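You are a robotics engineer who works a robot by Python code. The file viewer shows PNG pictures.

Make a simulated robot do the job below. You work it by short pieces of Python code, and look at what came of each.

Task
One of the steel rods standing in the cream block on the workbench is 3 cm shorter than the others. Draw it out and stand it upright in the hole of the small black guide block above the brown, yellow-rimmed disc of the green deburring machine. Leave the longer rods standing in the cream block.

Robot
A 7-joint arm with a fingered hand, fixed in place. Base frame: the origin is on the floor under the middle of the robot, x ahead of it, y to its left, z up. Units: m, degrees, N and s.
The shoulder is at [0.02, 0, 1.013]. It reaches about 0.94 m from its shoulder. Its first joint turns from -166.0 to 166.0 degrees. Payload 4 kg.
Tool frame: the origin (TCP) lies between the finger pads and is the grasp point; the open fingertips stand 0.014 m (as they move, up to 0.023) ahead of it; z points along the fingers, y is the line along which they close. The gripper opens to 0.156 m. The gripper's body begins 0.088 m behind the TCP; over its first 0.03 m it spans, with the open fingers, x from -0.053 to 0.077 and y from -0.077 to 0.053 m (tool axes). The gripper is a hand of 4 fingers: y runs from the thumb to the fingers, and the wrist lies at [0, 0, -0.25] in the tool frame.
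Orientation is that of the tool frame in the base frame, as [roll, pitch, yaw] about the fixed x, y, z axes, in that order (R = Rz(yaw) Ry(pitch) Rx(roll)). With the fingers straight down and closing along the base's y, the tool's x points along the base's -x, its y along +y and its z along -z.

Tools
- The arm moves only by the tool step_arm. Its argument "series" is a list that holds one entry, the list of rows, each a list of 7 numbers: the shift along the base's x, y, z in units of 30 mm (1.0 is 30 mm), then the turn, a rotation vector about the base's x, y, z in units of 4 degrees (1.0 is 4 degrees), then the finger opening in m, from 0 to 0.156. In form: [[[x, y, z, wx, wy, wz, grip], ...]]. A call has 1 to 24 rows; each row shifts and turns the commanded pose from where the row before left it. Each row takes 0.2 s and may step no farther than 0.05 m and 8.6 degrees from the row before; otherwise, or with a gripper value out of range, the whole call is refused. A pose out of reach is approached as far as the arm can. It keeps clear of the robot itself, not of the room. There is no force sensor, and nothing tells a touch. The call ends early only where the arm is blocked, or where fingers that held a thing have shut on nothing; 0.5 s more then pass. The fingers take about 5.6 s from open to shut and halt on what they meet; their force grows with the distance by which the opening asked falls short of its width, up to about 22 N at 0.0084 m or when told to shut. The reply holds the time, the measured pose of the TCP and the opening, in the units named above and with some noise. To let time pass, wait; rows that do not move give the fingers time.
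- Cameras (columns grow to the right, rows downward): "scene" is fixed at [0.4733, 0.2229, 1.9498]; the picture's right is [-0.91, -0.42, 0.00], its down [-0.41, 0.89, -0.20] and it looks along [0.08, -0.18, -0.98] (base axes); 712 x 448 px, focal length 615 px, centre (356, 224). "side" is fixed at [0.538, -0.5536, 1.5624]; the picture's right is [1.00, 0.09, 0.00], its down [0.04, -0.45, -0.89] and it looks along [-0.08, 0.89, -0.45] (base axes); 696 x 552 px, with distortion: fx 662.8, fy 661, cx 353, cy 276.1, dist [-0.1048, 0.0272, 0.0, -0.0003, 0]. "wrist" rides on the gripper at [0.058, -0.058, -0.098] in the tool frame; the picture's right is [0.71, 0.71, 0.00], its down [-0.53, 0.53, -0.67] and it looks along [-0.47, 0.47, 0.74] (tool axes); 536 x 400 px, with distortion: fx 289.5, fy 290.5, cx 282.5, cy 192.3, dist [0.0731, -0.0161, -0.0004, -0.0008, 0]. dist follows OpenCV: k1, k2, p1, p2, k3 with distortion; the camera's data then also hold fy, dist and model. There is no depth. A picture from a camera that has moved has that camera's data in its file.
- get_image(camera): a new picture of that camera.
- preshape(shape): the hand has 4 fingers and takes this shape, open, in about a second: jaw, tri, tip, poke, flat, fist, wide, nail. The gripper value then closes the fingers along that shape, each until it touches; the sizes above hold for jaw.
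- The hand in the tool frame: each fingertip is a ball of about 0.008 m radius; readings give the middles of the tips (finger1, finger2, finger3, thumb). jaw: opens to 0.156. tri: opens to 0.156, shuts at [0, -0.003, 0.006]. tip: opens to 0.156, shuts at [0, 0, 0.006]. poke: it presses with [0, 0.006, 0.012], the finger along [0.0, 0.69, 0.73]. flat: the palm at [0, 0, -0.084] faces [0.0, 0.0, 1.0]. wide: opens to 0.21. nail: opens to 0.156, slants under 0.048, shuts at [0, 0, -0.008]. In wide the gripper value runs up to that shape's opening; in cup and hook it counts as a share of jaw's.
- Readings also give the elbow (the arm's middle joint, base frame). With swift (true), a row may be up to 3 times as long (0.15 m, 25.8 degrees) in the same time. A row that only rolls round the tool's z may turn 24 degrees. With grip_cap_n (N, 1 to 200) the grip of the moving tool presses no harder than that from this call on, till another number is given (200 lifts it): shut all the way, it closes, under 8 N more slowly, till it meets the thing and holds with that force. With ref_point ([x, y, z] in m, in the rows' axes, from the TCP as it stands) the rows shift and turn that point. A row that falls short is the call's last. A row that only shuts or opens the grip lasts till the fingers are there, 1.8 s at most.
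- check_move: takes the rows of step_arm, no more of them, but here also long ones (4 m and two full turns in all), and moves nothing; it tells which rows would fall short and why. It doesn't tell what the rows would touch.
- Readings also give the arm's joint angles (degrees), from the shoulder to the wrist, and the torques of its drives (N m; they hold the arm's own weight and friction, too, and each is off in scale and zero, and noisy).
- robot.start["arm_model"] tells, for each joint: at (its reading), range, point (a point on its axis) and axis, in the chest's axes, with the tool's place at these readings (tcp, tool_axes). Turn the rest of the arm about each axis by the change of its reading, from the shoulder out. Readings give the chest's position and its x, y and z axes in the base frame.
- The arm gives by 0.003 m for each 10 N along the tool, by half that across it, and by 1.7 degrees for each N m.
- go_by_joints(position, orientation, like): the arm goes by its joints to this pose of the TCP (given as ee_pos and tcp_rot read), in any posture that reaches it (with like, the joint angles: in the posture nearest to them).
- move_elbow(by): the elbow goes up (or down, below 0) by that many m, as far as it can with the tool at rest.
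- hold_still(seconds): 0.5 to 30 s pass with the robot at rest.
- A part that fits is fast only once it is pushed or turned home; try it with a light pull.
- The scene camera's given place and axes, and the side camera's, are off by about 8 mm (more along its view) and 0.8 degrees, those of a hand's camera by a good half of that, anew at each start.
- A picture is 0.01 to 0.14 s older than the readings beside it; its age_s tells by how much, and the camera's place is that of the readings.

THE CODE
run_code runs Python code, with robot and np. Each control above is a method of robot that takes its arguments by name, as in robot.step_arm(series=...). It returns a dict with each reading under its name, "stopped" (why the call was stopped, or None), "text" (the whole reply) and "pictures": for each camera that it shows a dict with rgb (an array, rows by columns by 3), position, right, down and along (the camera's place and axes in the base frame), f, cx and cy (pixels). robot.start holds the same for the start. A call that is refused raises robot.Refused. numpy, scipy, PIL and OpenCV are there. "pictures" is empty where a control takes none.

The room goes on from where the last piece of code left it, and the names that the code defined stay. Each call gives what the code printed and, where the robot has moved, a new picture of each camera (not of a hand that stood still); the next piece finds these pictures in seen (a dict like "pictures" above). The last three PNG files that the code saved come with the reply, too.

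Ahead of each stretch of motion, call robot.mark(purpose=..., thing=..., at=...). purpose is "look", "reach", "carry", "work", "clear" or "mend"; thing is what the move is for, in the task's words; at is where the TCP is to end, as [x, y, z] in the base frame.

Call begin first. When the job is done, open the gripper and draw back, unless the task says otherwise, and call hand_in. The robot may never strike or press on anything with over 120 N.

Request:
begin()

```text
The code runs in /workdir/runs/start0.
time: 0.0
ee_pos: [0.3179, -0.1063, 1.2411]
tcp_rot: [-180.0, 0.0, 179.9]
grip_width: 0.1557
shape: jaw
fingertips: [[0.086, -0.0001, 0.0059], [-0.0004, 0.0851, 0.0066], [-0.0859, 0.0004, 0.0071], [0.0003, -0.0864, 0.0061]]
joint angles: [-53.0, -19.7, -50.3, 81.3, 163.9, -110.8, 88.5]
joint torques: [-0.33, 0.57, 2.11, -5.99, 0.0, 0.08, 0.01]
elbow: [-0.0113, -0.0892, 1.3256]
chest position: [-0.0, -0.0008, 1.0136]
chest axes: [[1.0, 0.0004, 0.0], [-0.0004, 1.0, 0.0], [0.0, 0.0, 1.0]]
at 0 s; pictures: scene, wrist, side
```

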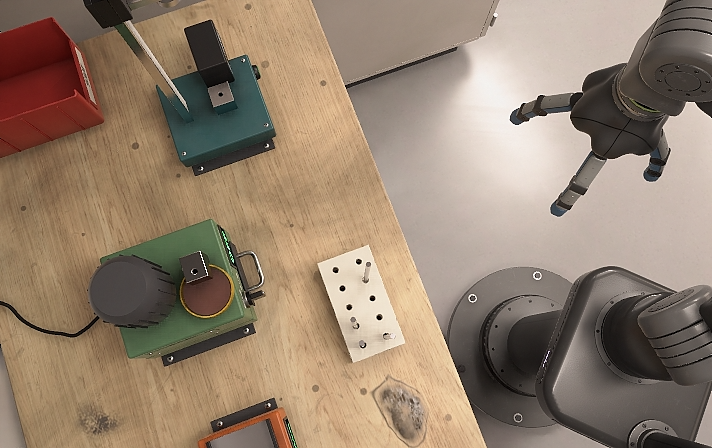

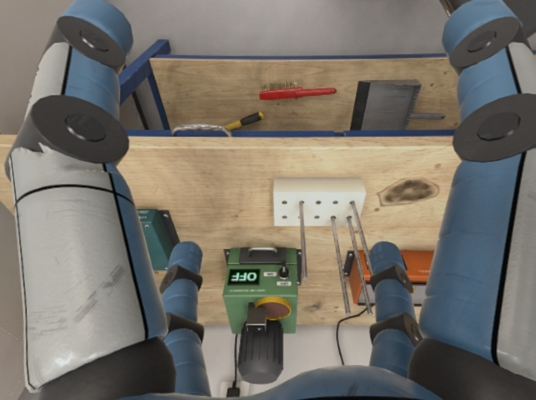

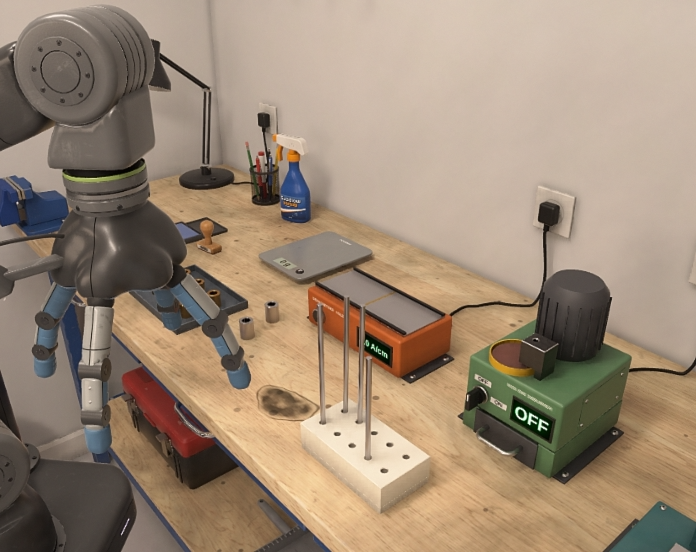

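```python
from PIL import Image
import cv2
print(robot.start.keys())
print(robot.start['text'])
print(robot.start['arm_model'])
P=robot.start['pictures']
for k,v in P.items():
    print(k,{a:(b if a!='rgb' else b.shape) for a,b in v.items()})
def crop(p,box,s,name):
    im=Image.fromarray(p['rgb']).crop(box)
    im=im.resize((im.width*s,im.height*s),Image.BICUBIC); im.save(name)
crop(P['side'],(280,270,460,520),5,'a.png')
crop(P['scene'],(300,230,420,380),8,'b.png')
crop(P['scene'],(150,220,280,340),8,'c.png')
```

```text
dict_keys(['stopped', 'text', 'time', 'ee_pos', 'tcp_rot', 'grip_width', 'shape', 'fingertips', 'joint angles', 'joint torques', 'elbow', 'chest position', 'chest axes', 'pictures', 'arm_model'])
time: 0.0
ee_pos: [0.3179, -0.1063, 1.2411]
tcp_rot: [-180.0, 0.0, 179.9]
grip_width: 0.1557
shape: jaw
fingertips: [[0.086, -0.0001, 0.0059], [-0.0004, 0.0851, 0.0066], [-0.0859, 0.0004, 0.0071], [0.0003, -0.0864, 0.0061]]
joint angles: [-53.0, -19.7, -50.3, 81.3, 163.9, -110.8, 88.5]
joint torques: [-0.33, 0.57, 2.11, -5.99, 0.0, 0.08, 0.01]
elbow: [-0.0113, -0.0892, 1.3256]
chest position: [-0.0, -0.0008, 1.0136]
chest axes: [[1.0, 0.0004, 0.0], [-0.0004, 1.0, 0.0], [0.0, 0.0, 1.0]]
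{'at': [-53.04, -19.67, -50.34, 81.28, 163.86, -110.83, 88.52], 'range': [[-164.0, 164.0], [-84.0, 118.0], [-147.0, 147.0], [2.0, 147.0], [-164.0, 164.0], [-115.0, 55.0], [-172.0, 172.0]], 'point': [[0.02, 0.0, -0.1647], [0.02, 0.0, 0.0], [0.0002, -0.0263, 0.092], [-0.0095, -0.0869, 0.3147], [0.0865, -0.0997, 0.3896], [0.318, -0.1055, 0.4775], [0.3179, -0.1056, 0.4075]], 'axis': [[0.0, 0.0, -1.0], [-0.799, 0.6013, 0.0], [-0.2024, -0.269, 0.9416], [-0.0741, 0.963, 0.2591], [0.9345, -0.0236, 0.3551], [-0.0255, -0.9997, 0.0007], [-0.0005, -0.0007, -1.0]], 'slides': [False, False, False, False, False, False, False], 'tcp': [0.3178, -0.1057, 0.2272], 'tool_axes': [[-1.0, -0.0003, 0.0005], [-0.0003, 1.0, -0.0007], [-0.0005, -0.0007, -1.0]]}
scene {'position': array([0.4733, 0.2229, 1.9498]), 'right': array([-0.9081, -0.4187,  0.    ]), 'down': array([-0.4103,  0.8898, -0.2   ]), 'along': array([ 0.0838, -0.1817, -0.9798]), 'f': 615.4, 'cx': 356.0, 'cy': 224.0, 'age_s': 0.024, 'rgb': (448, 712, 3)}
wrist {'position': array([ 0.2598, -0.1638,  1.3383]), 'right': array([-0.7084,  0.7058, -0.0016]), 'down': array([0.525 , 0.5283, 0.6673]), 'along': array([ 0.4718,  0.4718, -0.7448]), 'f': 289.5, 'cx': 282.5, 'cy': 192.3, 'fy': 290.5, 'dist': array([ 0.0731, -0.0161, -0.0004, -0.0008,  0.    ]), 'model': 'radial', 'age_s': 0.021, 'rgb': (400, 536, 3)}
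side {'position': array([ 0.538 , -0.5536,  1.5624]), 'right': array([0.9964, 0.0852, 0.    ]), 'down': array([ 0.0385, -0.4505, -0.8919]), 'along': array([-0.076 ,  0.8887, -0.4522]), 'f': 662.8, 'cx': 353.0, 'cy': 276.1, 'fy': 661.0, 'dist': array([-0.1048,  0.0272,  0.    , -0.0003,  0.    ]), 'model': 'radial', 'age_s': 0.018, 'rgb': (552, 696, 3)}
at 0 s; pictures: a.png, b.png, c.png
```

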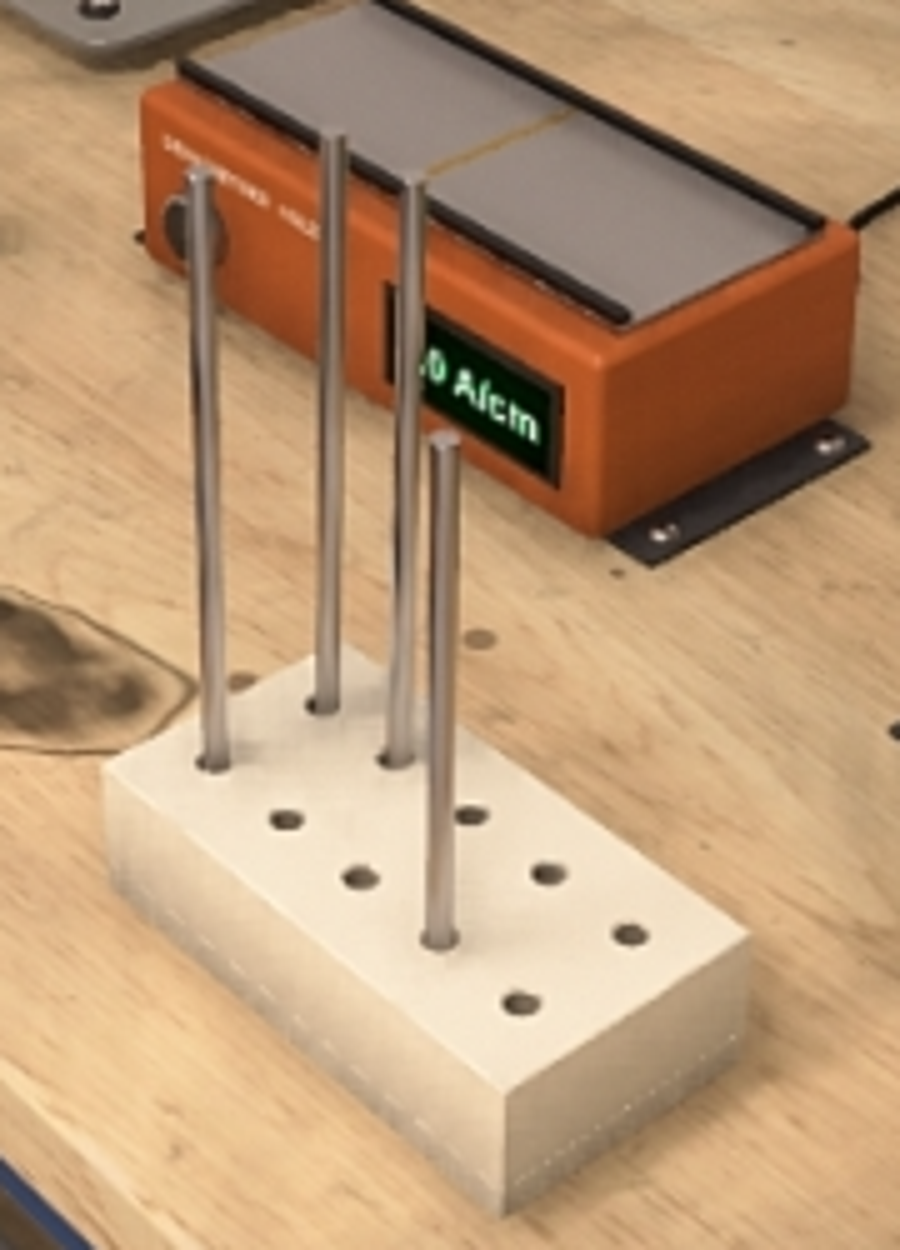

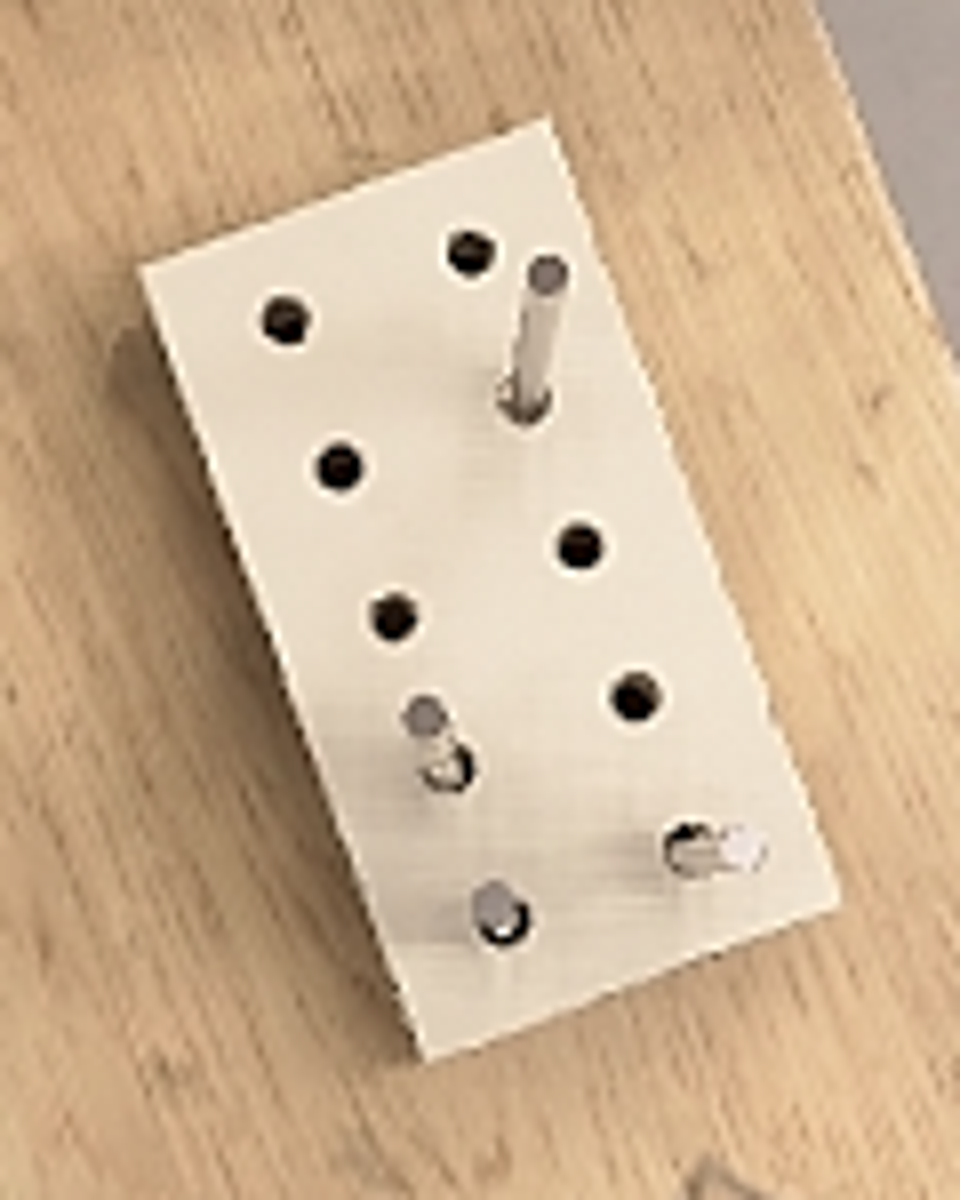

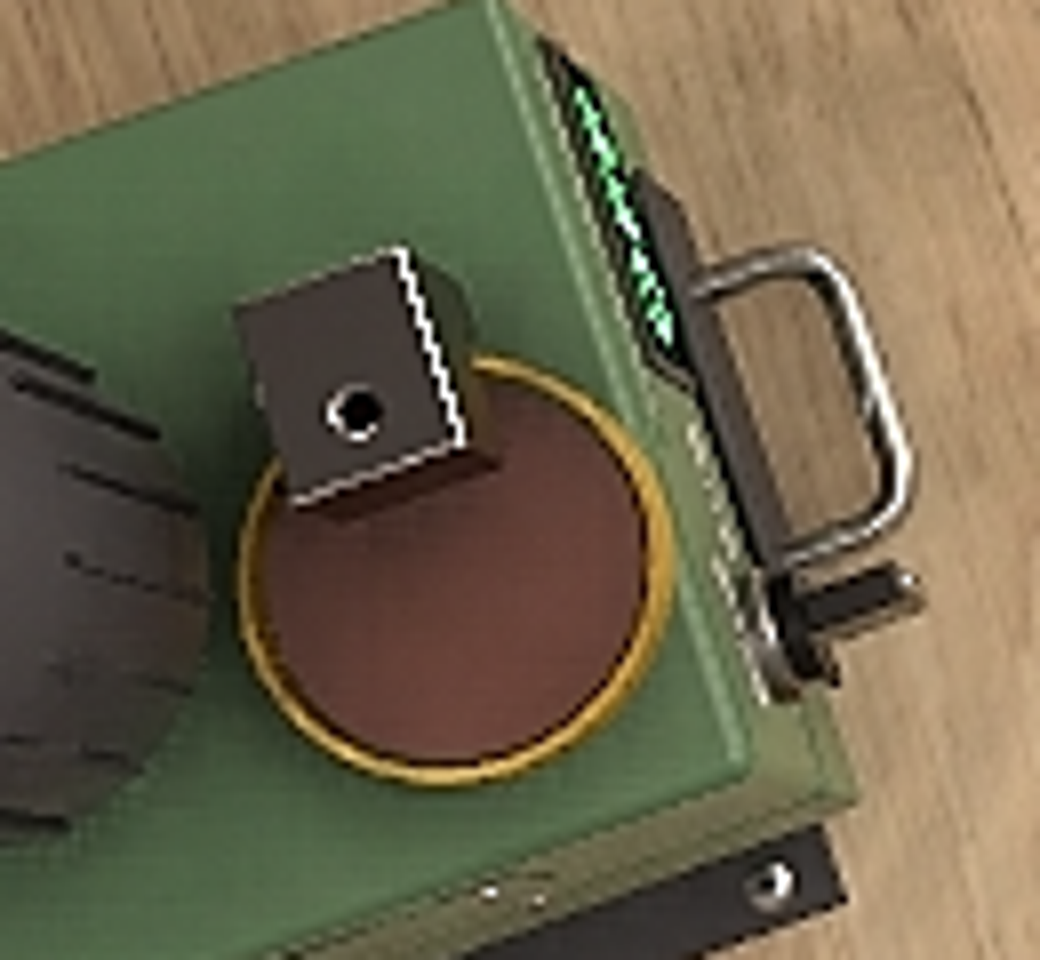

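```python
crop(P['side'],(450,260,650,490),5,'a.png')
crop(P['wrist'],(200,160,400,400),5,'b.png')
crop(P['side'],(480,320,570,390),12,'c.png')
```

```text
at 0 s; pictures: a.png, b.png, c.png
```

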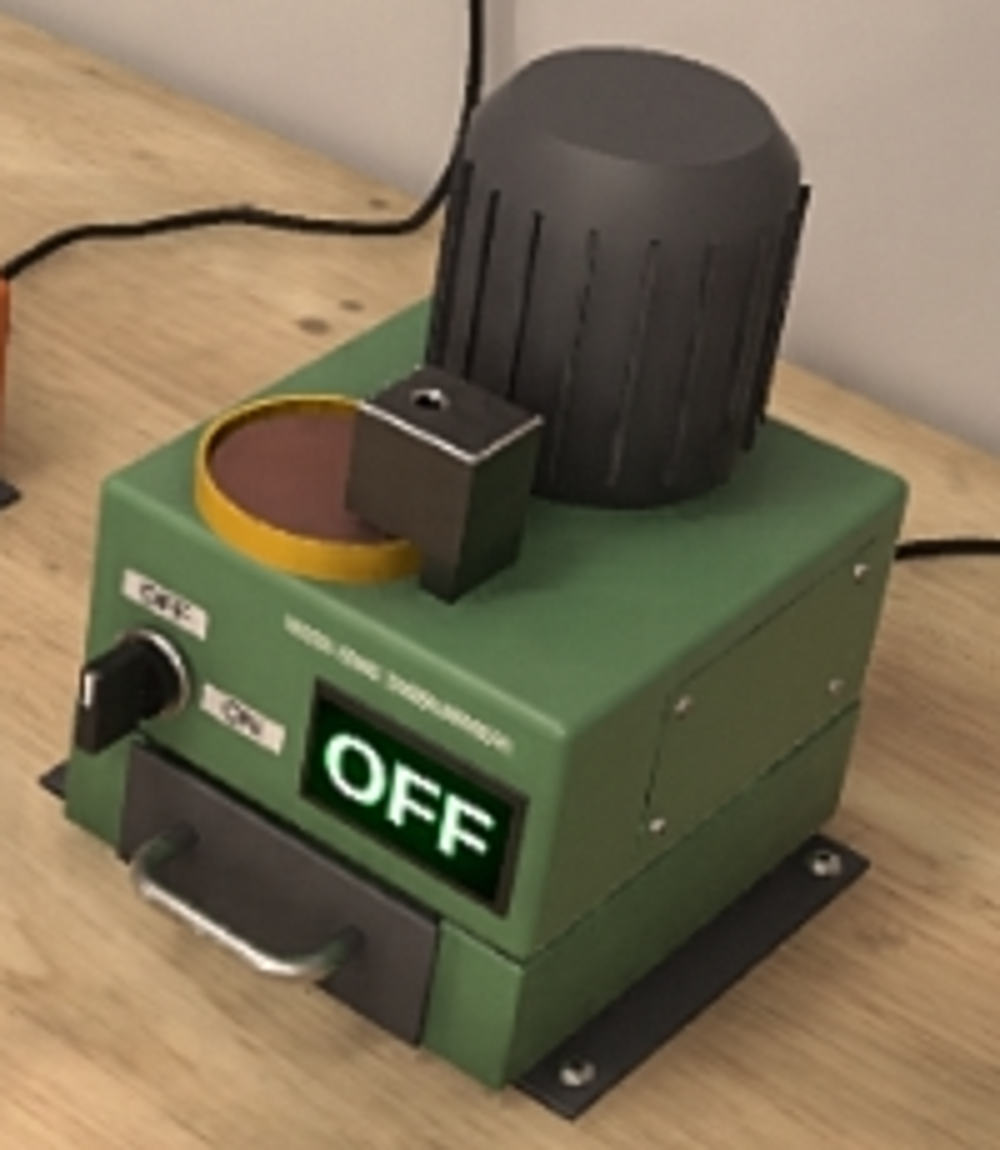

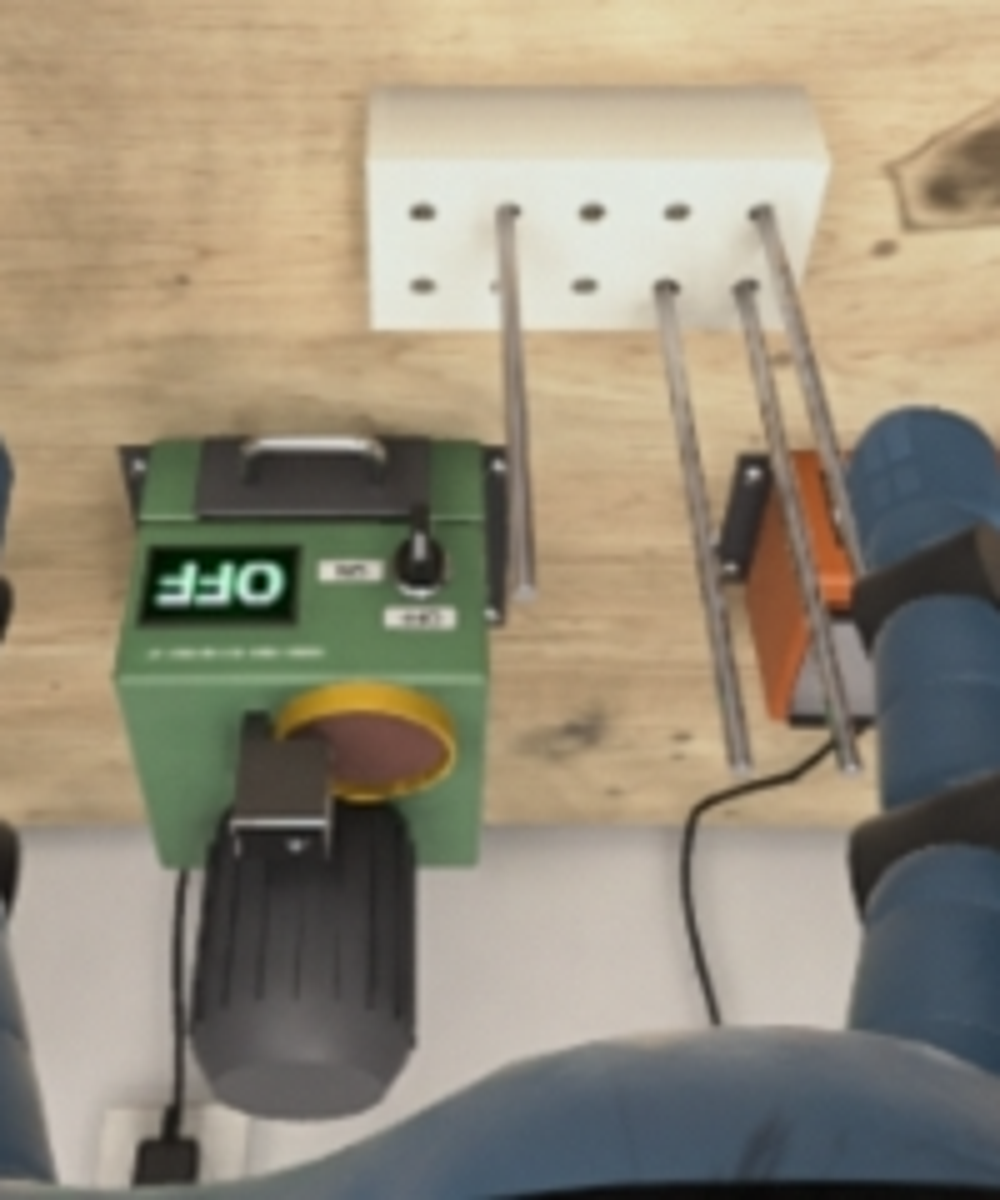

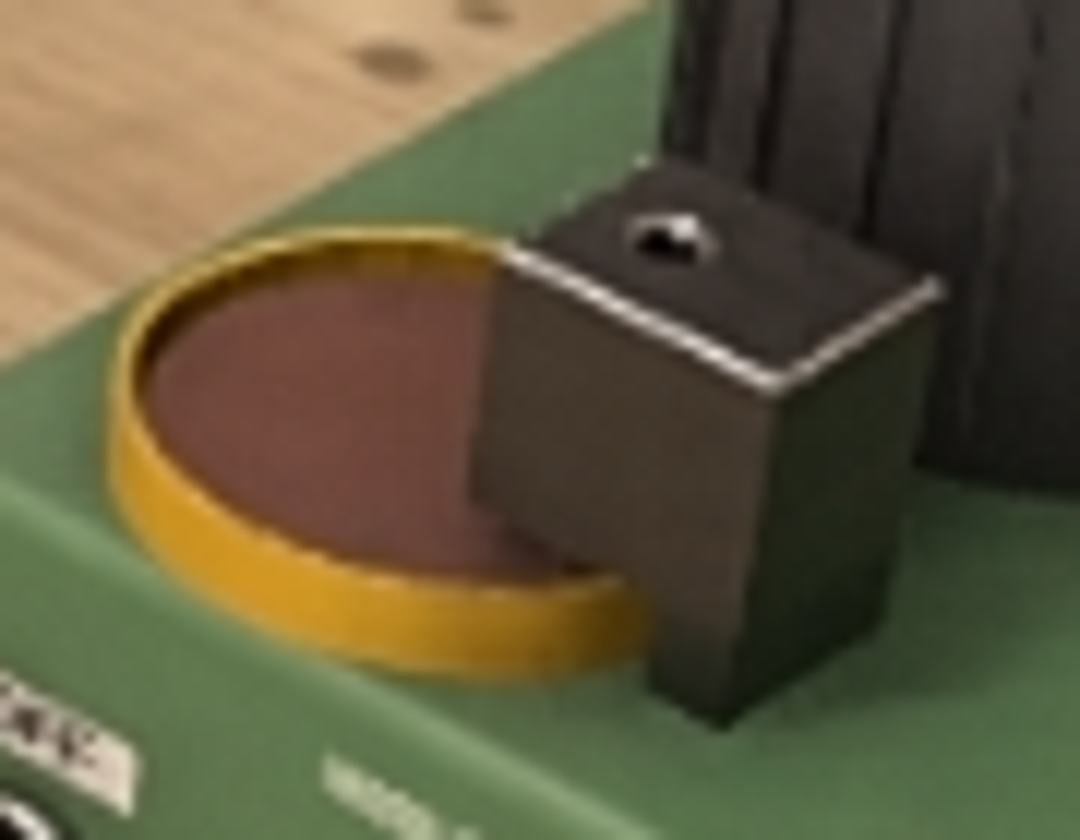

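```python
from scipy.spatial.transform import Rotation as Rot
from scipy.optimize import least_squares
def camR(p): 
    M=np.array([p['right'],p['down'],p['along']]).T
    u,s,vt=np.linalg.svd(M); return u@vt
def proj(p,X,d=None):
    R=camR(p); t=np.array(p['position'],float)
    if d is not None:
        t=t+R@d[:3]; R=R@Rot.from_rotvec(d[3:]).as_matrix()
    c=(np.atleast_2d(X)-t)@R
    x=c[:,0]/c[:,2]; y=c[:,1]/c[:,2]
    if 'dist' in p:
        k1,k2,p1,p2,k3=p['dist']; r2=x*x+y*y; k=1+k1*r2+k2*r2*r2+k3*r2**3
        x,y=x*k+2*p1*x*y+p2*(r2+2*x*x), y*k+p1*(r2+2*y*y)+2*p2*x*y
    return np.stack([p['f']*x+p['cx'],p.get('fy',p['f'])*y+p['cy']],1)
def cv(o,s,d): return {k:(o[0]+v[0]/s,o[1]+v[1]/s) for k,v in d.items()}
o_scene=cv((300,230),8,dict(A1=(470,252),A2=(524,399),A3=(580,547),A4=(636,696),A5=(690,849),B1=(285,320),B2=(339,467),B3=(393,617),B4=(448,766),B5=(503,918),cA1=(548,117),cB1=(138,270),cB5=(426,1062),cA5=(842,903),tA2=(547,274),tB4=(425,716),tB5=(493,903),tA5=(742,848)))
o_scene.update(cv((150,220),8,dict(G=(356,411),g1=(399,250),g2=(463,443),g3=(295,503),g4=(234,312))))
o_side=cv((280,270),5,dict(A1=(521,1003),A2=(439,938),A3=(360,877),A4=(286,820),A5=(212,763),B1=(630,935),B2=(548,873),B3=(470,815),B4=(395,759),B5=(322,705),cA1=(507,1094),cB1=(749,934),cA5=(104,767),cB5=(345,648),tA2=(445,439),tB4=(414,179),tB5=(334,133),tA5=(201,174)))
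o_side.update(cv((480,320),12,dict(G=(671,238),g1=(775,385),g2=(505,250),g3=(655,155),g4=(940,285))))
o_w=cv((200,160),5,dict(A1=(422,212),A2=(508,211),A3=(592,212),A4=(677,212),A5=(762,213),B1=(423,286),B3=(584,286),B4=(666,287),B5=(746,287),cA1=(367,160),cB1=(371,329),cA5=(830,162),tA2=(524,594),tB4=(740,768),tB5=(850,768),G=(296,845),g1=(233,823),g2=(328,823)))
views=[('scene',P['scene'],o_scene),('side',P['side'],o_side),('wrist',P['wrist'],o_w)]
def BA(views,known={},verbose=True,sig=0.4):
    names=sorted({k for _,_,o in views for k in o if k not in known})
    cams=['scene','side','wrist']
    def unpack(x):
        D={c:x[6*i:6*i+6] for i,c in enumerate(cams)}
        X={n:x[18+3*i:21+3*i] for i,n in enumerate(names)}
        X.update(known)
        return D,X
    def res(x):
        D,X=unpack(x); r=[]
        for c,p,o in views:
            ks=list(o)
            e=(proj(p,np.array([X[k] for k in ks]),D[c])-np.array([o[k][:2] for k in ks]))/np.array([[o[k][2] if len(o[k])>2 else sig] for k in ks])
            r.append(e.ravel())
        for c in cams:
            s=0.55 if c=='wrist' else 1
            r.append(D[c]/(s*np.array([.004,.004,.007,.008,.008,.008])))
        return np.concatenate(r)
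    x0=np.concatenate([np.zeros(18)]+[[0.6,0.15,1.0] for n in names])
    s=least_squares(res,x0,x_scale=0.01,loss='soft_l1',f_scale=2)
    D,X=unpack(s.x)
    C=np.linalg.inv(s.jac.T@s.jac); sd=np.sqrt(np.diag(C))
    if verbose:
        print('cost',s.cost,len(s.fun))
        for c in cams: print(c,np.round(D[c][:3]*1000,1),np.round(np.degrees(D[c][3:]),2))
        for i,n in enumerate(names): print(n,np.round(X[n],4),np.round(sd[18+3*i:21+3*i]*1000,1))
    return D,X
D,X=BA(views)
for r in ['A2','B4','B5','A5']: print(r,np.round(X['t'+r]-X[r],4))
```

```text
cost 12.991934048269144 146
scene [ 0.7  5.3 -2.8] [-0.46 -0.28 -0.07]
side [-0.1  2.5  6.8] [ 0.13  0.29 -0.05]
wrist [-1.6  0.3 -3.1] [ 0.16 -0.06  0.08]
A1 [0.5271 0.1057 0.9418] [3.6 4.1 5.5]
A2 [0.5041 0.1287 0.9417] [3.6 4.3 5.5]
A3 [0.4811 0.1513 0.9419] [3.5 4.4 5.5]
A4 [0.4584 0.1739 0.9416] [3.5 4.5 5.6]
A5 [0.4354 0.1969 0.9417] [3.4 4.7 5.6]
B1 [0.5555 0.1346 0.9416] [3.8 4.3 5.5]
B2 [0.5326 0.1573 0.9419] [3.7 4.5 5.6]
B3 [0.5098 0.1802 0.9417] [3.7 4.6 5.6]
B4 [0.487  0.2028 0.9421] [3.6 4.7 5.6]
B5 [0.4641 0.2253 0.9423] [3.5 4.9 5.6]
G [0.727  0.2334 1.0748] [4.6 4.7 4.6]
cA1 [0.5245 0.0734 0.9406] [3.6 4.  5.4]
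cA5 [0.4036 0.1941 0.9404] [3.3 4.7 5.6]
cB1 [0.5877 0.1376 0.9415] [4.  4.3 5.5]
cB5 [0.4671 0.2578 0.9387] [3.6 5.1 5.8]
g1 [0.7339 0.2045 1.0736] [4.6 4.5 4.5]
g2 [0.7073 0.2309 1.0736] [4.5 4.7 4.5]
g3 [0.7288 0.2528 1.074 ] [4.7 4.8 4.6]
g4 [0.7561 0.2269 1.0736] [4.8 4.7 4.6]
tA2 [0.5038 0.1236 1.1066] [3.2 3.8 4. ]
tA5 [0.4349 0.1993 1.1349] [3.  4.1 4. ]
tB4 [0.4906 0.2017 1.1348] [3.2 4.2 3.9]
tB5 [0.4677 0.2245 1.1347] [3.1 4.3 4. ]
A2 [-0.0003 -0.0052  0.1649]
B4 [ 0.0036 -0.001   0.1928]
B5 [ 0.0036 -0.0009  0.1925]
A5 [-0.0004  0.0024  0.1932]
at 0 s; pictures: none, as the robot has not moved
```

```python
AM=robot.start['arm_model']; CH=np.array([0,0,1.013])
def FK(q,pts=False):
    R=np.eye(3); t=np.zeros(3); PP=[]
    for i in range(7):
        a=np.array(AM['axis'][i]); p=np.array(AM['point'][i])
        PP.append(R@p+t+CH)
        Ri=Rot.from_rotvec(a/np.linalg.norm(a)*np.radians(q[i]-AM['at'][i])).as_matrix()
        t=t+R@(p-Ri@p); R=R@Ri
    T=R@np.array(AM['tcp'])+t+CH; RR=R@np.array(AM['tool_axes']).T
    return (T,RR,np.array(PP)) if pts else (T,RR)
def Rtool(yaw,pitch=0):
    y=np.radians(yaw); p=np.radians(pitch)
    z=np.array([np.cos(y)*np.cos(p),np.sin(y)*np.cos(p),-np.sin(p)])
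    v=np.array([np.sin(y),-np.cos(y),0]); u=np.cross(v,z)
    return np.array([(u+v)/2**.5,(v-u)/2**.5,z]).T
lo,hi=np.array(AM['range']).T
def IK(p,R,q0,w=0.0002):
    def res(q):
        T,RR=FK(q)
        return np.concatenate([(T-p)*10,Rot.from_matrix(RR@R.T).as_rotvec()*3,w*(q-q0)])
    s=least_squares(res,np.clip(q0,lo+.1,hi-.1),bounds=(lo,hi))
    return s.x,np.linalg.norm(s.fun[:6])
def Rof(r): return Rot.from_euler('xyz',r['tcp_rot'],degrees=True).as_matrix()
q0=np.array(robot.start['joint angles'])
qq=q0.copy(); qq[6]=-90
for yaw in [15,30,45,60]:
    R=Rtool(yaw); z=R[:,2]; q=qq
    for nm,p in [('pre',np.array([.504,.125,1.06])-0.07*z),('grasp',np.array([.504,.125,1.06])),('up',np.array([.504,.125,1.15])),('over',np.array([.727,.233,1.25])),('in',np.array([.727,.233,1.19]))]:
        q,e=IK(p,R,q); print(yaw,nm,np.round(q),round(e,4),np.round(FK(q,True)[2][3],3))
```

```text
15 pre [ 42. -21.  50. 147. 164.  42. -17.] 0.8102 [-0.031  0.085  1.325]
15 grasp [ 73. -43.  78. 147. 164.  55.   6.] 0.2049 [-0.007  0.216  1.258]
15 up [ 62. -46.  60. 144. 152.  48.  16.] 0.0001 [-0.056  0.209  1.254]
15 over [106. -48.  92.  88. 139.  28.  44.] 0.0002 [0.124 0.224 1.228]
15 in [106. -57.  91.  94. 152.  33.  39.] 0.0 [0.129 0.252 1.192]
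30 pre [-81. -69. -79. 147. 164.  16. -96.] 0.474 [ 0.007 -0.303  1.137]
30 grasp [-94. -54. -84. 147. 164.  36. -87.] 0.0001 [ 0.074 -0.259  1.206]
30 up [-77. -41. -63. 141. 164.  25. -67.] 0.0001 [ 0.007 -0.203  1.27 ]
30 over [-43.  23. -40.  86. 129.  31.  17.] 0.0004 [0.148 0.086 1.302]
30 in [-44.  26. -41.  92. 140.  37.   7.] 0.0001 [0.159 0.101 1.292]
45 pre [ -78.  -84.  -81.  145.  164.   -2. -108.] 0.0247 [-0.013 -0.324  1.053]
45 grasp [ -93.  -80.  -84.  139.  164.    8. -107.] 0.0 [ 0.075 -0.317  1.076]
45 up [-90. -68. -71. 134. 164.   3. -90.] 0.0001 [ 0.055 -0.297  1.146]
45 over [-148.  -36. -121.   78.   80.   21.   24.] 0.0009 [ 0.212 -0.083  1.266]
45 in [-145.  -41. -119.   84.   95.   21.    3.] 0.0001 [ 0.224 -0.101  1.249]
60 pre [ -85.  -84.  -78.  131.  164.  -23. -107.] 0.3692 [ 0.027 -0.325  1.055]
60 grasp [ -96.  -84.  -81.  128.  164.  -14. -109.] 0.1996 [ 0.093 -0.317  1.053]
60 up [ -98.  -82.  -71.  123.  164.  -19. -100.] 0.0 [ 0.098 -0.313  1.071]
60 over [-146.  -71.  -79.   63.  162.  -32.  -99.] 0.0002 [ 0.294 -0.139  1.128]
60 in [-143.  -77.  -79.   70.  160.  -28. -103.] 0.0 [ 0.295 -0.159  1.094]
at 0 s; pictures: none, as the robot has not moved
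```

```python
for pitch in [0,15]:
  for yaw in [30,45,60]:
    R=Rtool(yaw,pitch); z=R[:,2]; q=np.array([-30,-20,-40,130,50,-40,60.])
    for nm,p in [('pre',np.array([.504,.125,1.06])-0.06*z),('grasp',np.array([.504,.125,1.06])),('up',np.array([.504,.125,1.15])),('over',np.array([.727,.233,1.25])),('in',np.array([.727,.233,1.19]))]:
        q,e=IK(p,R,q); print(pitch,yaw,nm,np.round(q),round(e,4),np.round(FK(q,True)[2][3],3))
def rows_to(p0,R0,p1,R1,n,g):
    dp=(np.array(p1)-p0)/n/0.03; dw=np.degrees(Rot.from_matrix(R1@R0.T).as_rotvec())/n/4
    return [[*dp,*dw,g] for i in range(n)]
p0=np.array(robot.start['ee_pos']); R0=Rof(robot.start)
R=Rtool(45); 
print(np.degrees(Rot.from_matrix(R@R0.T).as_rotvec()))
r=robot.check_move(series=[rows_to(p0,R0,np.array([.504,.125,1.06])-0.06*R[:,2],R,24,0.06)]); print(r['text'])
```

```text
0 30 pre [-26.  -5. -36. 147. -53. -61. 162.] 0.4139 [ 0.028 -0.02   1.34 ]
0 30 grasp [-31.  -1. -31. 147. -35. -60. 153.] 0.0 [ 0.051 -0.004  1.339]
0 30 up [-31. -17. -28. 141. -42. -41. 161.] 0.0001 [-0.026 -0.047  1.334]
0 30 over [  7.  20.  25.  86. -47. -19. 172.] 0.0007 [ 0.166 -0.002  1.307]
0 30 in [  4.  22.  20.  92. -36. -26. 160.] 0.0001 [0.177 0.003 1.301]
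0 45 pre [-75. -28. -89. 144. -77. -51. 159.] 0.0004 [ 0.016 -0.157  1.3  ]
0 45 grasp [-94. -30. -97. 139. -66. -46. 151.] 0.0001 [ 0.068 -0.164  1.293]
0 45 up [-76. -35. -73. 134. -75. -32. 168.] 0.0001 [ 0.013 -0.182  1.285]
0 45 over [ 42.  53.  86.  84. -90.  -2. 172.] 0.2178 [ 0.24  -0.146  1.207]
0 45 in [ 41.  54.  80.  86. -90.  -8. 172.] 0.0604 [ 0.244 -0.148  1.201]
0 60 pre [-111.  -18. -131.  130.  -92.  -75.  172.] 0.0181 [ 0.09  -0.106  1.315]
0 60 grasp [-118.  -21. -128.  128.  -86.  -66.  171.] 0.0 [ 0.111 -0.108  1.309]
0 60 up [-90. -36. -89. 129. -90. -45. 172.] 0.3482 [ 0.056 -0.193  1.276]
0 60 over [-138.  -52. -100.   86.  -90.  -17.  172.] 0.7798 [ 0.24  -0.147  1.206]
0 60 in [-140.  -52. -109.   87.  -90.  -24.  172.] 0.62 [ 0.246 -0.141  1.204]
15 30 pre [-71. -54. -59. 147.  46. -11.  46.] 0.0892 [-0.03  -0.249  1.221]
15 30 grasp [-91. -57. -71. 142.  37. -23.  49.] 0.0001 [ 0.059 -0.266  1.201]
15 30 up [-71. -38. -52. 134.  51.  -4.  54.] 0.0002 [-0.012 -0.184  1.282]
15 30 over [-40.  23. -38.  75.  79.  29.  66.] 0.0002 [0.153 0.082 1.301]
15 30 in [-39.  23. -35.  84.  95.  26.  47.] 0.0001 [0.155 0.083 1.3  ]
15 45 pre [-72. -54. -70. 139.  38.  12.  41.] 0.0001 [-0.025 -0.254  1.215]
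15 45 grasp [-89. -56. -77. 135.  37.   2.  40.] 0.0 [ 0.051 -0.267  1.201]
15 45 up [-78. -42. -64. 127.  40.  14.  53.] 0.0001 [ 0.009 -0.209  1.265]
15 45 over [-150.  -38. -116.   67.   12.   27.   88.] 0.0003 [ 0.221 -0.077  1.26 ]
15 45 in [-146.  -42. -112.   76.   12.   19.   82.] 0.0 [ 0.228 -0.101  1.246]
15 60 pre [-81. -53. -82. 126.  31.  34.  40.] 0.0002 [ 0.018 -0.258  1.215]
15 60 grasp [-93. -54. -85. 124.  32.  25.  39.] 0.0 [ 0.072 -0.259  1.207]
15 60 up [-87. -45. -76. 117.  34.  33.  50.] 0.0 [ 0.046 -0.224  1.251]
15 60 over [-155.  -50. -111.   49.    8.   47.   79.] 0.0004 [ 0.27  -0.077  1.211]
15 60 in [-149.  -53. -108.   60.    9.   40.   73.] 0.0 [ 0.268 -0.106  1.199]
[  90.0431365    89.88611857 -127.22919639]
would fall short: row 2, 3, 4, 5, 6, 7, 8, 14, 15, 16, 17, 18, 19, 20, 21, 22, 23, 24 (row 2: joint 5, 6 at its end (1 is at the shoulder); short by 0.004 m and 3.0 degrees; another posture of the arm reaches the last pose)
fingertips at the last pose, as now bent (base frame): [[0.509, 0.045, 1.121], [0.509, 0.045, 1.0], [0.423, 0.131, 1.0], [0.423, 0.131, 1.121]]
at 0 s; pictures: scene, wrist, side
```

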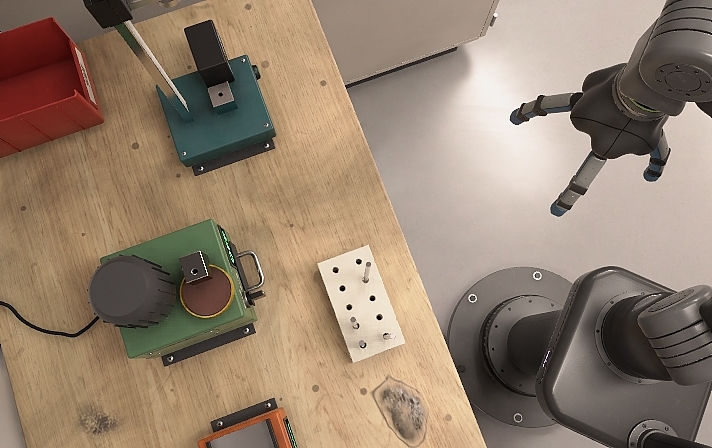

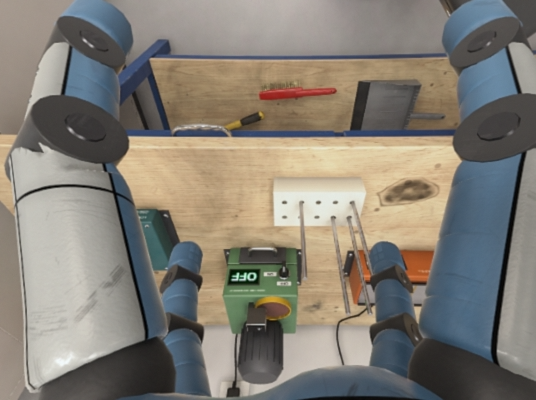

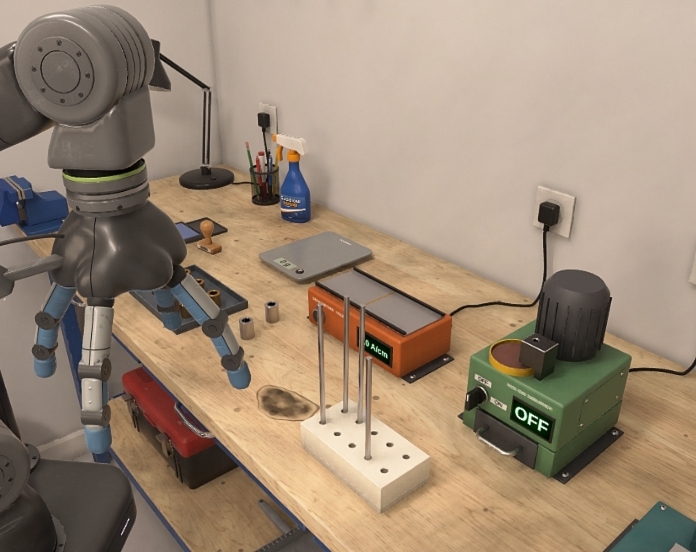

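```python
def IKe(p,R,q0,ez):
    def res(q):
        T,RR,PP=FK(q,True)
        s=PP[1]; w=PP[5]; e=PP[3]; a=(w-s)/np.linalg.norm(w-s)
        up=np.array([0,0,1.])-a*a[2]; up/=np.linalg.norm(up); rt=np.cross(a,up)
        sw=np.degrees(np.arctan2((e-s)@rt,(e-s)@up))
        return np.concatenate([(T-p)*10,Rot.from_matrix(RR@R.T).as_rotvec()*3,[(sw-ez)*0.01]])
    s=least_squares(res,q0)
    return s.x,np.linalg.norm(s.fun)
for yaw in [35,45,55]:
  for sw in [20,35,50]:
    R=Rtool(yaw); z=R[:,2]; q=np.array([-75,-35,-85,140,115,42,-35.])
    for nm,p in [('pre',np.array([.504,.125,1.09])-0.07*z),('grasp',np.array([.504,.125,1.065])),('up',np.array([.504,.125,1.15])),('over',np.array([.727,.233,1.25])),('in',np.array([.727,.233,1.19]))]:
        q,e=IKe(p,R,q,sw); print(yaw,sw,nm,np.round(q),round(e,4),np.round(FK(q,True)[2][3],3))
```

```text
35 20 pre [-43. -24. -54. 152. 121.  49. -22.] 0.0 [-0.041 -0.098  1.32 ]
35 20 grasp [-88. -20. -88. 144. 135.  50. -36.] 0.0 [ 0.053 -0.11   1.32 ]
35 20 up [-56. -23. -53. 139. 129.  37. -21.] 0.0 [-0.013 -0.103  1.322]
35 20 over [-157.  -26. -135.   84.  117.   17.   -2.] 0.0 [ 0.183 -0.041  1.294]
35 20 in [-158.  -28. -137.   90.  132.   23.  -19.] 0.0 [ 0.195 -0.044  1.287]
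35 35 pre [-58. -37. -65. 152. 123.  37. -33.] 0.0 [-0.048 -0.173  1.283]
35 35 grasp [-89. -34. -86. 144. 139.  41. -50.] 0.0 [ 0.055 -0.183  1.283]
35 35 up [-72. -35. -64. 139. 136.  27. -38.] 0.0 [-1.000e-03 -1.760e-01  1.289e+00]
35 35 over [-145.  -35. -114.   84.  127.    9.  -24.] 0.0 [ 0.201 -0.086  1.272]
35 35 in [-145.  -37. -117.   90.  141.   16.  -41.] 0.0 [ 0.212 -0.092  1.262]
35 50 pre [-66. -51. -70. 152. 130.  26. -49.] 0.0 [-0.046 -0.237  1.23 ]
35 50 grasp [-91. -49. -85. 144. 147.  32. -68.] 0.0 [ 0.061 -0.243  1.229]
35 50 up [-81. -48. -67. 139. 155.  20. -66.] 0.0 [ 0.019 -0.236  1.24 ]
35 50 over [-140.  -45. -100.   84.  195.    5. -104.] 0.0 [ 0.223 -0.122  1.24 ]
35 50 in [-140.  -48. -103.   90.  168.   12.  -79.] 0.0 [ 0.232 -0.132  1.226]
45 20 pre [-57. -20. -74. 144. 102.  57. -12.] 0.0 [-0.006 -0.105  1.322]
45 20 grasp [ -96.  -20. -101.  139.  115.   54.  -23.] 0.0 [ 0.068 -0.115  1.316]
45 20 up [-64. -20. -67. 134. 108.  46.  -6.] 0.0 [ 0.009 -0.102  1.324]
45 20 over [-158.  -29. -140.   78.   92.   29.   22.] 0.0 [ 0.2   -0.046  1.283]
45 20 in [-158.  -31. -142.   84.  104.   31.    6.] 0.0 [ 0.21  -0.05   1.275]
45 35 pre [-65. -34. -78. 144.  97.  44. -14.] 0.0 [-0.023 -0.176  1.286]
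45 35 grasp [-92. -35. -94. 139. 113.  42. -30.] 0.0 [ 0.062 -0.186  1.28 ]
45 35 up [-75. -33. -72. 134. 105.  34. -11.] 0.0 [ 0.012 -0.173  1.291]
45 35 over [-147.  -37. -119.   78.   78.   20.   24.] 0.0 [ 0.213 -0.088  1.263]
45 35 in [-146.  -39. -121.   84.   96.   22.    3.] 0.0 [ 0.223 -0.096  1.252]
45 50 pre [-69. -49. -79. 144.  92.  31. -16.] 0.0 [-0.031 -0.238  1.233]
45 50 grasp [-91. -49. -90. 139. 113.  29. -39.] 0.0 [ 0.061 -0.245  1.227]
45 50 up [-82. -47. -73. 134. 104.  21. -19.] 0.0 [ 0.023 -0.234  1.243]
45 50 over [-141.  -46. -104.   78.   52.   12.   38.] 0.0 [ 0.231 -0.122  1.232]
45 50 in [-140.  -49. -106.   84.   84.   13.    3.] 0.0 [ 0.238 -0.134  1.218]
55 20 pre [-79. -20. -98. 134.  88.  66.  -4.] 0.0 [ 0.034 -0.12   1.318]
55 20 grasp [-106.  -22. -115.  131.   99.   60.  -13.] 0.0 [ 0.091 -0.121  1.309]
55 20 up [-80. -19. -86. 127.  94.  56.   3.] 0.0 [ 0.038 -0.106  1.323]
55 20 over [-162.  -34. -146.   69.   80.   42.   33.] 0.0 [ 0.225 -0.046  1.265]
55 20 in [-161.  -36. -146.   76.   88.   43.   21.] 0.0 [ 0.232 -0.052  1.257]
55 35 pre [-76. -34. -91. 134.  80.  53.  -3.] 0.0 [ 0.013 -0.186  1.283]
55 35 grasp [ -97.  -35. -102.  131.   92.   47.  -14.] 0.0 [ 0.08  -0.189  1.274]
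55 35 up [-83. -33. -83. 127.  86.  43.   3.] 0.0 [ 0.035 -0.175  1.29 ]
55 35 over [-151.  -41. -125.   69.   64.   34.   37.] 0.0 [ 0.234 -0.083  1.247]
55 35 in [-150.  -43. -126.   76.   74.   34.   23.] 0.0 [ 0.241 -0.093  1.237]
55 50 pre [-76. -48. -87. 134.  70.  40.   2.] 0.0 [-1.000e-03 -2.440e-01  1.231e+00]
55 50 grasp [-94. -49. -95. 131.  84.  34. -14.] 0.0 [ 0.075 -0.246  1.222]
55 50 up [-86. -46. -80. 127.  76.  31.   6.] 0.0 [ 0.041 -0.233  1.242]
55 50 over [-145.  -48. -109.   69.   44.   28.   46.] 0.0 [ 0.247 -0.114  1.22 ]
55 50 in [-144.  -51. -111.   76.   56.   26.   30.] 0.0 [ 0.252 -0.128  1.206]
at 0 s; pictures: none, as the robot has not moved
```

```python
R=Rtool(47); z=R[:,2]
pre=np.array([.504,.125,1.085])-0.075*z
qpre,e=IKe(pre,R,np.array([-65,-34,-78,144,97,44,-14.]),37); print(pre,np.round(qpre,1),e)
tips=np.array([[.086,0,.006],[0,.086,.006],[-.086,0,.006],[0,-.086,.006],[.058,-.058,-.098]])
def segd(p,a,b):
    t=np.clip((p-a)@(b-a)/((b-a)@(b-a)),0,1); return np.linalg.norm(p-a-t*(b-a))
for s in np.linspace(0,1,16):
    T,RR=FK(q0+(qpre-q0)*s); W=T+tips@RR.T
    print(round(s,2),np.round(T,3),np.round(RR[:,2],2),'minz',W[:,2].min().round(3),'rod',round(min(segd(w,X[r],X['t'+r]) for w in W for r in ['A2','A5','B4','B5']),3),'off',round(segd(T,p0,pre),3))
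print(Rot.from_matrix(R).as_euler('xyz',degrees=True))
```

```text
[0.45285012 0.07014847 1.085     ] [-67.  -36.1 -81.7 142.6  91.5  44.6 -12.1] 1.0258891357940938e-09
0.0 [ 0.318 -0.106  1.24 ] [ 0.  0. -1.] minz 1.234 rod 0.267 off 0.001
0.07 [ 0.354 -0.132  1.217] [ 0.11 -0.07 -0.99] minz 1.203 rod 0.252 off 0.048
0.13 [ 0.387 -0.158  1.198] [ 0.22 -0.14 -0.97] minz 1.176 rod 0.249 off 0.093
0.2 [ 0.419 -0.181  1.181] [ 0.32 -0.2  -0.92] minz 1.15 rod 0.255 off 0.134
0.27 [ 0.449 -0.199  1.168] [ 0.43 -0.25 -0.87] minz 1.126 rod 0.269 off 0.17
0.33 [ 0.477 -0.211  1.156] [ 0.53 -0.28 -0.8 ] minz 1.104 rod 0.285 off 0.2
0.4 [ 0.502 -0.216  1.146] [ 0.62 -0.28 -0.73] minz 1.085 rod 0.282 off 0.222
0.47 [ 0.525 -0.212  1.137] [ 0.71 -0.26 -0.65] minz 1.068 rod 0.269 off 0.236
0.53 [ 0.543 -0.198  1.128] [ 0.8  -0.2  -0.57] minz 1.054 rod 0.249 off 0.241
0.6 [ 0.556 -0.175  1.119] [ 0.86 -0.11 -0.49] minz 1.041 rod 0.224 off 0.236
0.67 [ 0.562 -0.145  1.109] [ 0.91  0.   -0.42] minz 1.031 rod 0.193 off 0.221
0.73 [ 0.56  -0.107  1.101] [ 0.93  0.14 -0.34] minz 1.023 rod 0.158 off 0.195
0.8 [ 0.549 -0.064  1.093] [ 0.92  0.29 -0.26] minz 1.017 rod 0.119 off 0.159
0.87 [ 0.527 -0.018  1.087] [ 0.88  0.45 -0.18] minz 1.015 rod 0.082 off 0.113
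0.93 [0.495 0.028 1.084] [ 0.8  0.6 -0.1] minz 1.017 rod 0.066 off 0.06
1.0 [0.453 0.07  1.085] [0.68 0.73 0.  ] minz 1.024 rod 0.085 off 0.0
[-90. -45. -43.]
at 0 s; pictures: none, as the robot has not moved
```

```python
robot.mark(purpose='reach',thing='the short steel rod',at=[.504,.125,1.065])
try:
    r=robot.go_by_joints(position=[float(v) for v in pre],orientation=[-90,-45,-43],like=[float(v) for v in qpre]); print(r['text'])
except robot.Refused as e: print('refused',e)
```

```text
time: 4.8
ee_pos: [0.4537, 0.0707, 1.0855]
tcp_rot: [-89.9, -45.0, -43.2]
grip_width: 0.1557
shape: jaw
fingertips: [[0.086, -0.0001, 0.0059], [-0.0004, 0.0851, 0.0066], [-0.0859, 0.0004, 0.0071], [0.0003, -0.0864, 0.0061]]
joint angles: [-66.7, -35.3, -81.6, 142.7, 92.2, 45.3, -12.3]
joint torques: [0.37, 3.88, 4.18, -4.77, 0.28, 1.23, 0.01]
elbow: [-0.0204, -0.1831, 1.2853]
chest position: [-0.0, -0.0008, 1.0136]
chest axes: [[1.0, 0.0, 0.0], [0.0, 1.0, 0.0], [0.0, 0.0, 1.0]]
at 5 s; pictures: scene, wrist, side
```

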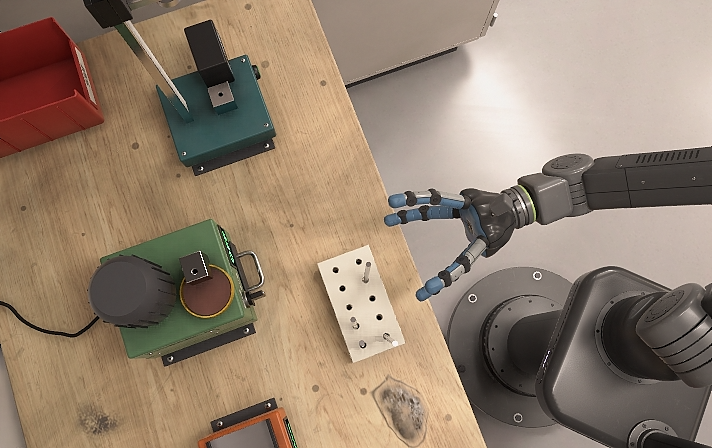

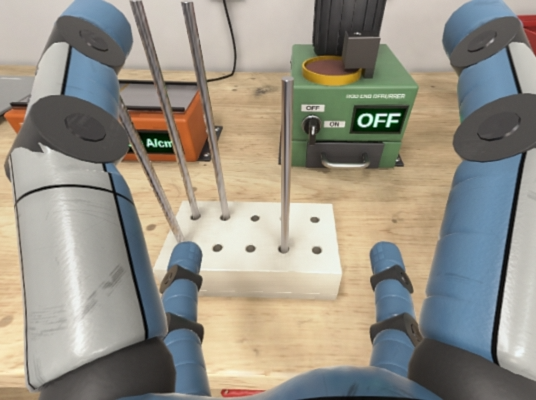

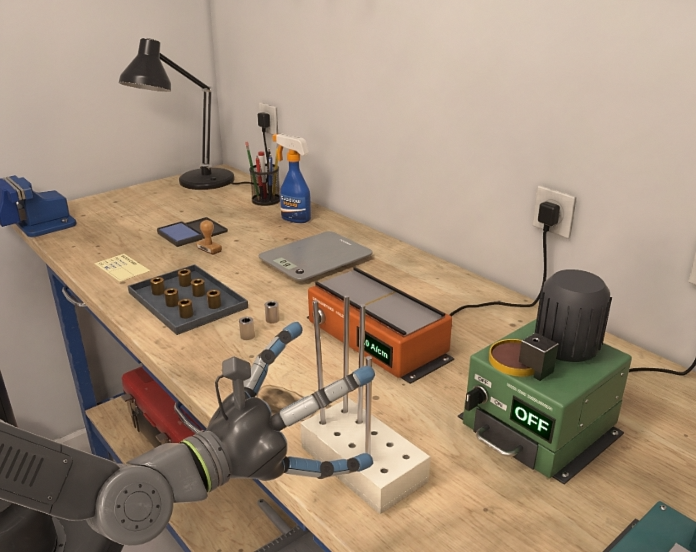

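```python
r1=r; P1=dict(seen)
def avg(cam,n=6):
    ims=[];ps=[];rs=[]
    for i in range(n):
        g=robot.get_image(camera=cam); p=g['pictures'][cam]; ims.append(p['rgb'].astype(float)); ps.append(p); rs.append(g)
    o=dict(ps[0]); o['rgbf']=np.mean(ims,0); o['rgb']=np.clip(o['rgbf']+.5,0,255).astype(np.uint8)
    for k in ['position','right','down','along']: o[k]=np.mean([p[k] for p in ps],0)
    o['rs']=rs
    return o
w1=avg('wrist'); print(w1['rs'][0]['text'])
for g in w1['rs']: print(g['pictures']['wrist']['position'],g['pictures']['wrist']['along'],g.get('ee_pos'),g.get('tcp_rot'))
crop(w1,(160,180,360,310),6,'a.png')
crop(w1,(260,10,420,130),7,'b.png')
crop(P1['scene'],(370,170,530,320),7,'c.png')
```

```text
taken
[ 0.3863 -0.0015  1.1677] [ 0.5081  0.544  -0.6678] None None
[ 0.3863 -0.0015  1.1677] [ 0.5081  0.544  -0.6678] None None
[ 0.3863 -0.0015  1.1677] [ 0.5081  0.544  -0.6678] None None
[ 0.3863 -0.0015  1.1677] [ 0.5081  0.544  -0.6678] None None
[ 0.3863 -0.0015  1.1677] [ 0.5081  0.544  -0.6678] None None
[ 0.3863 -0.0015  1.1677] [ 0.5081  0.544  -0.6678] None None
at 5 s; pictures: a.png, b.png, c.png
```

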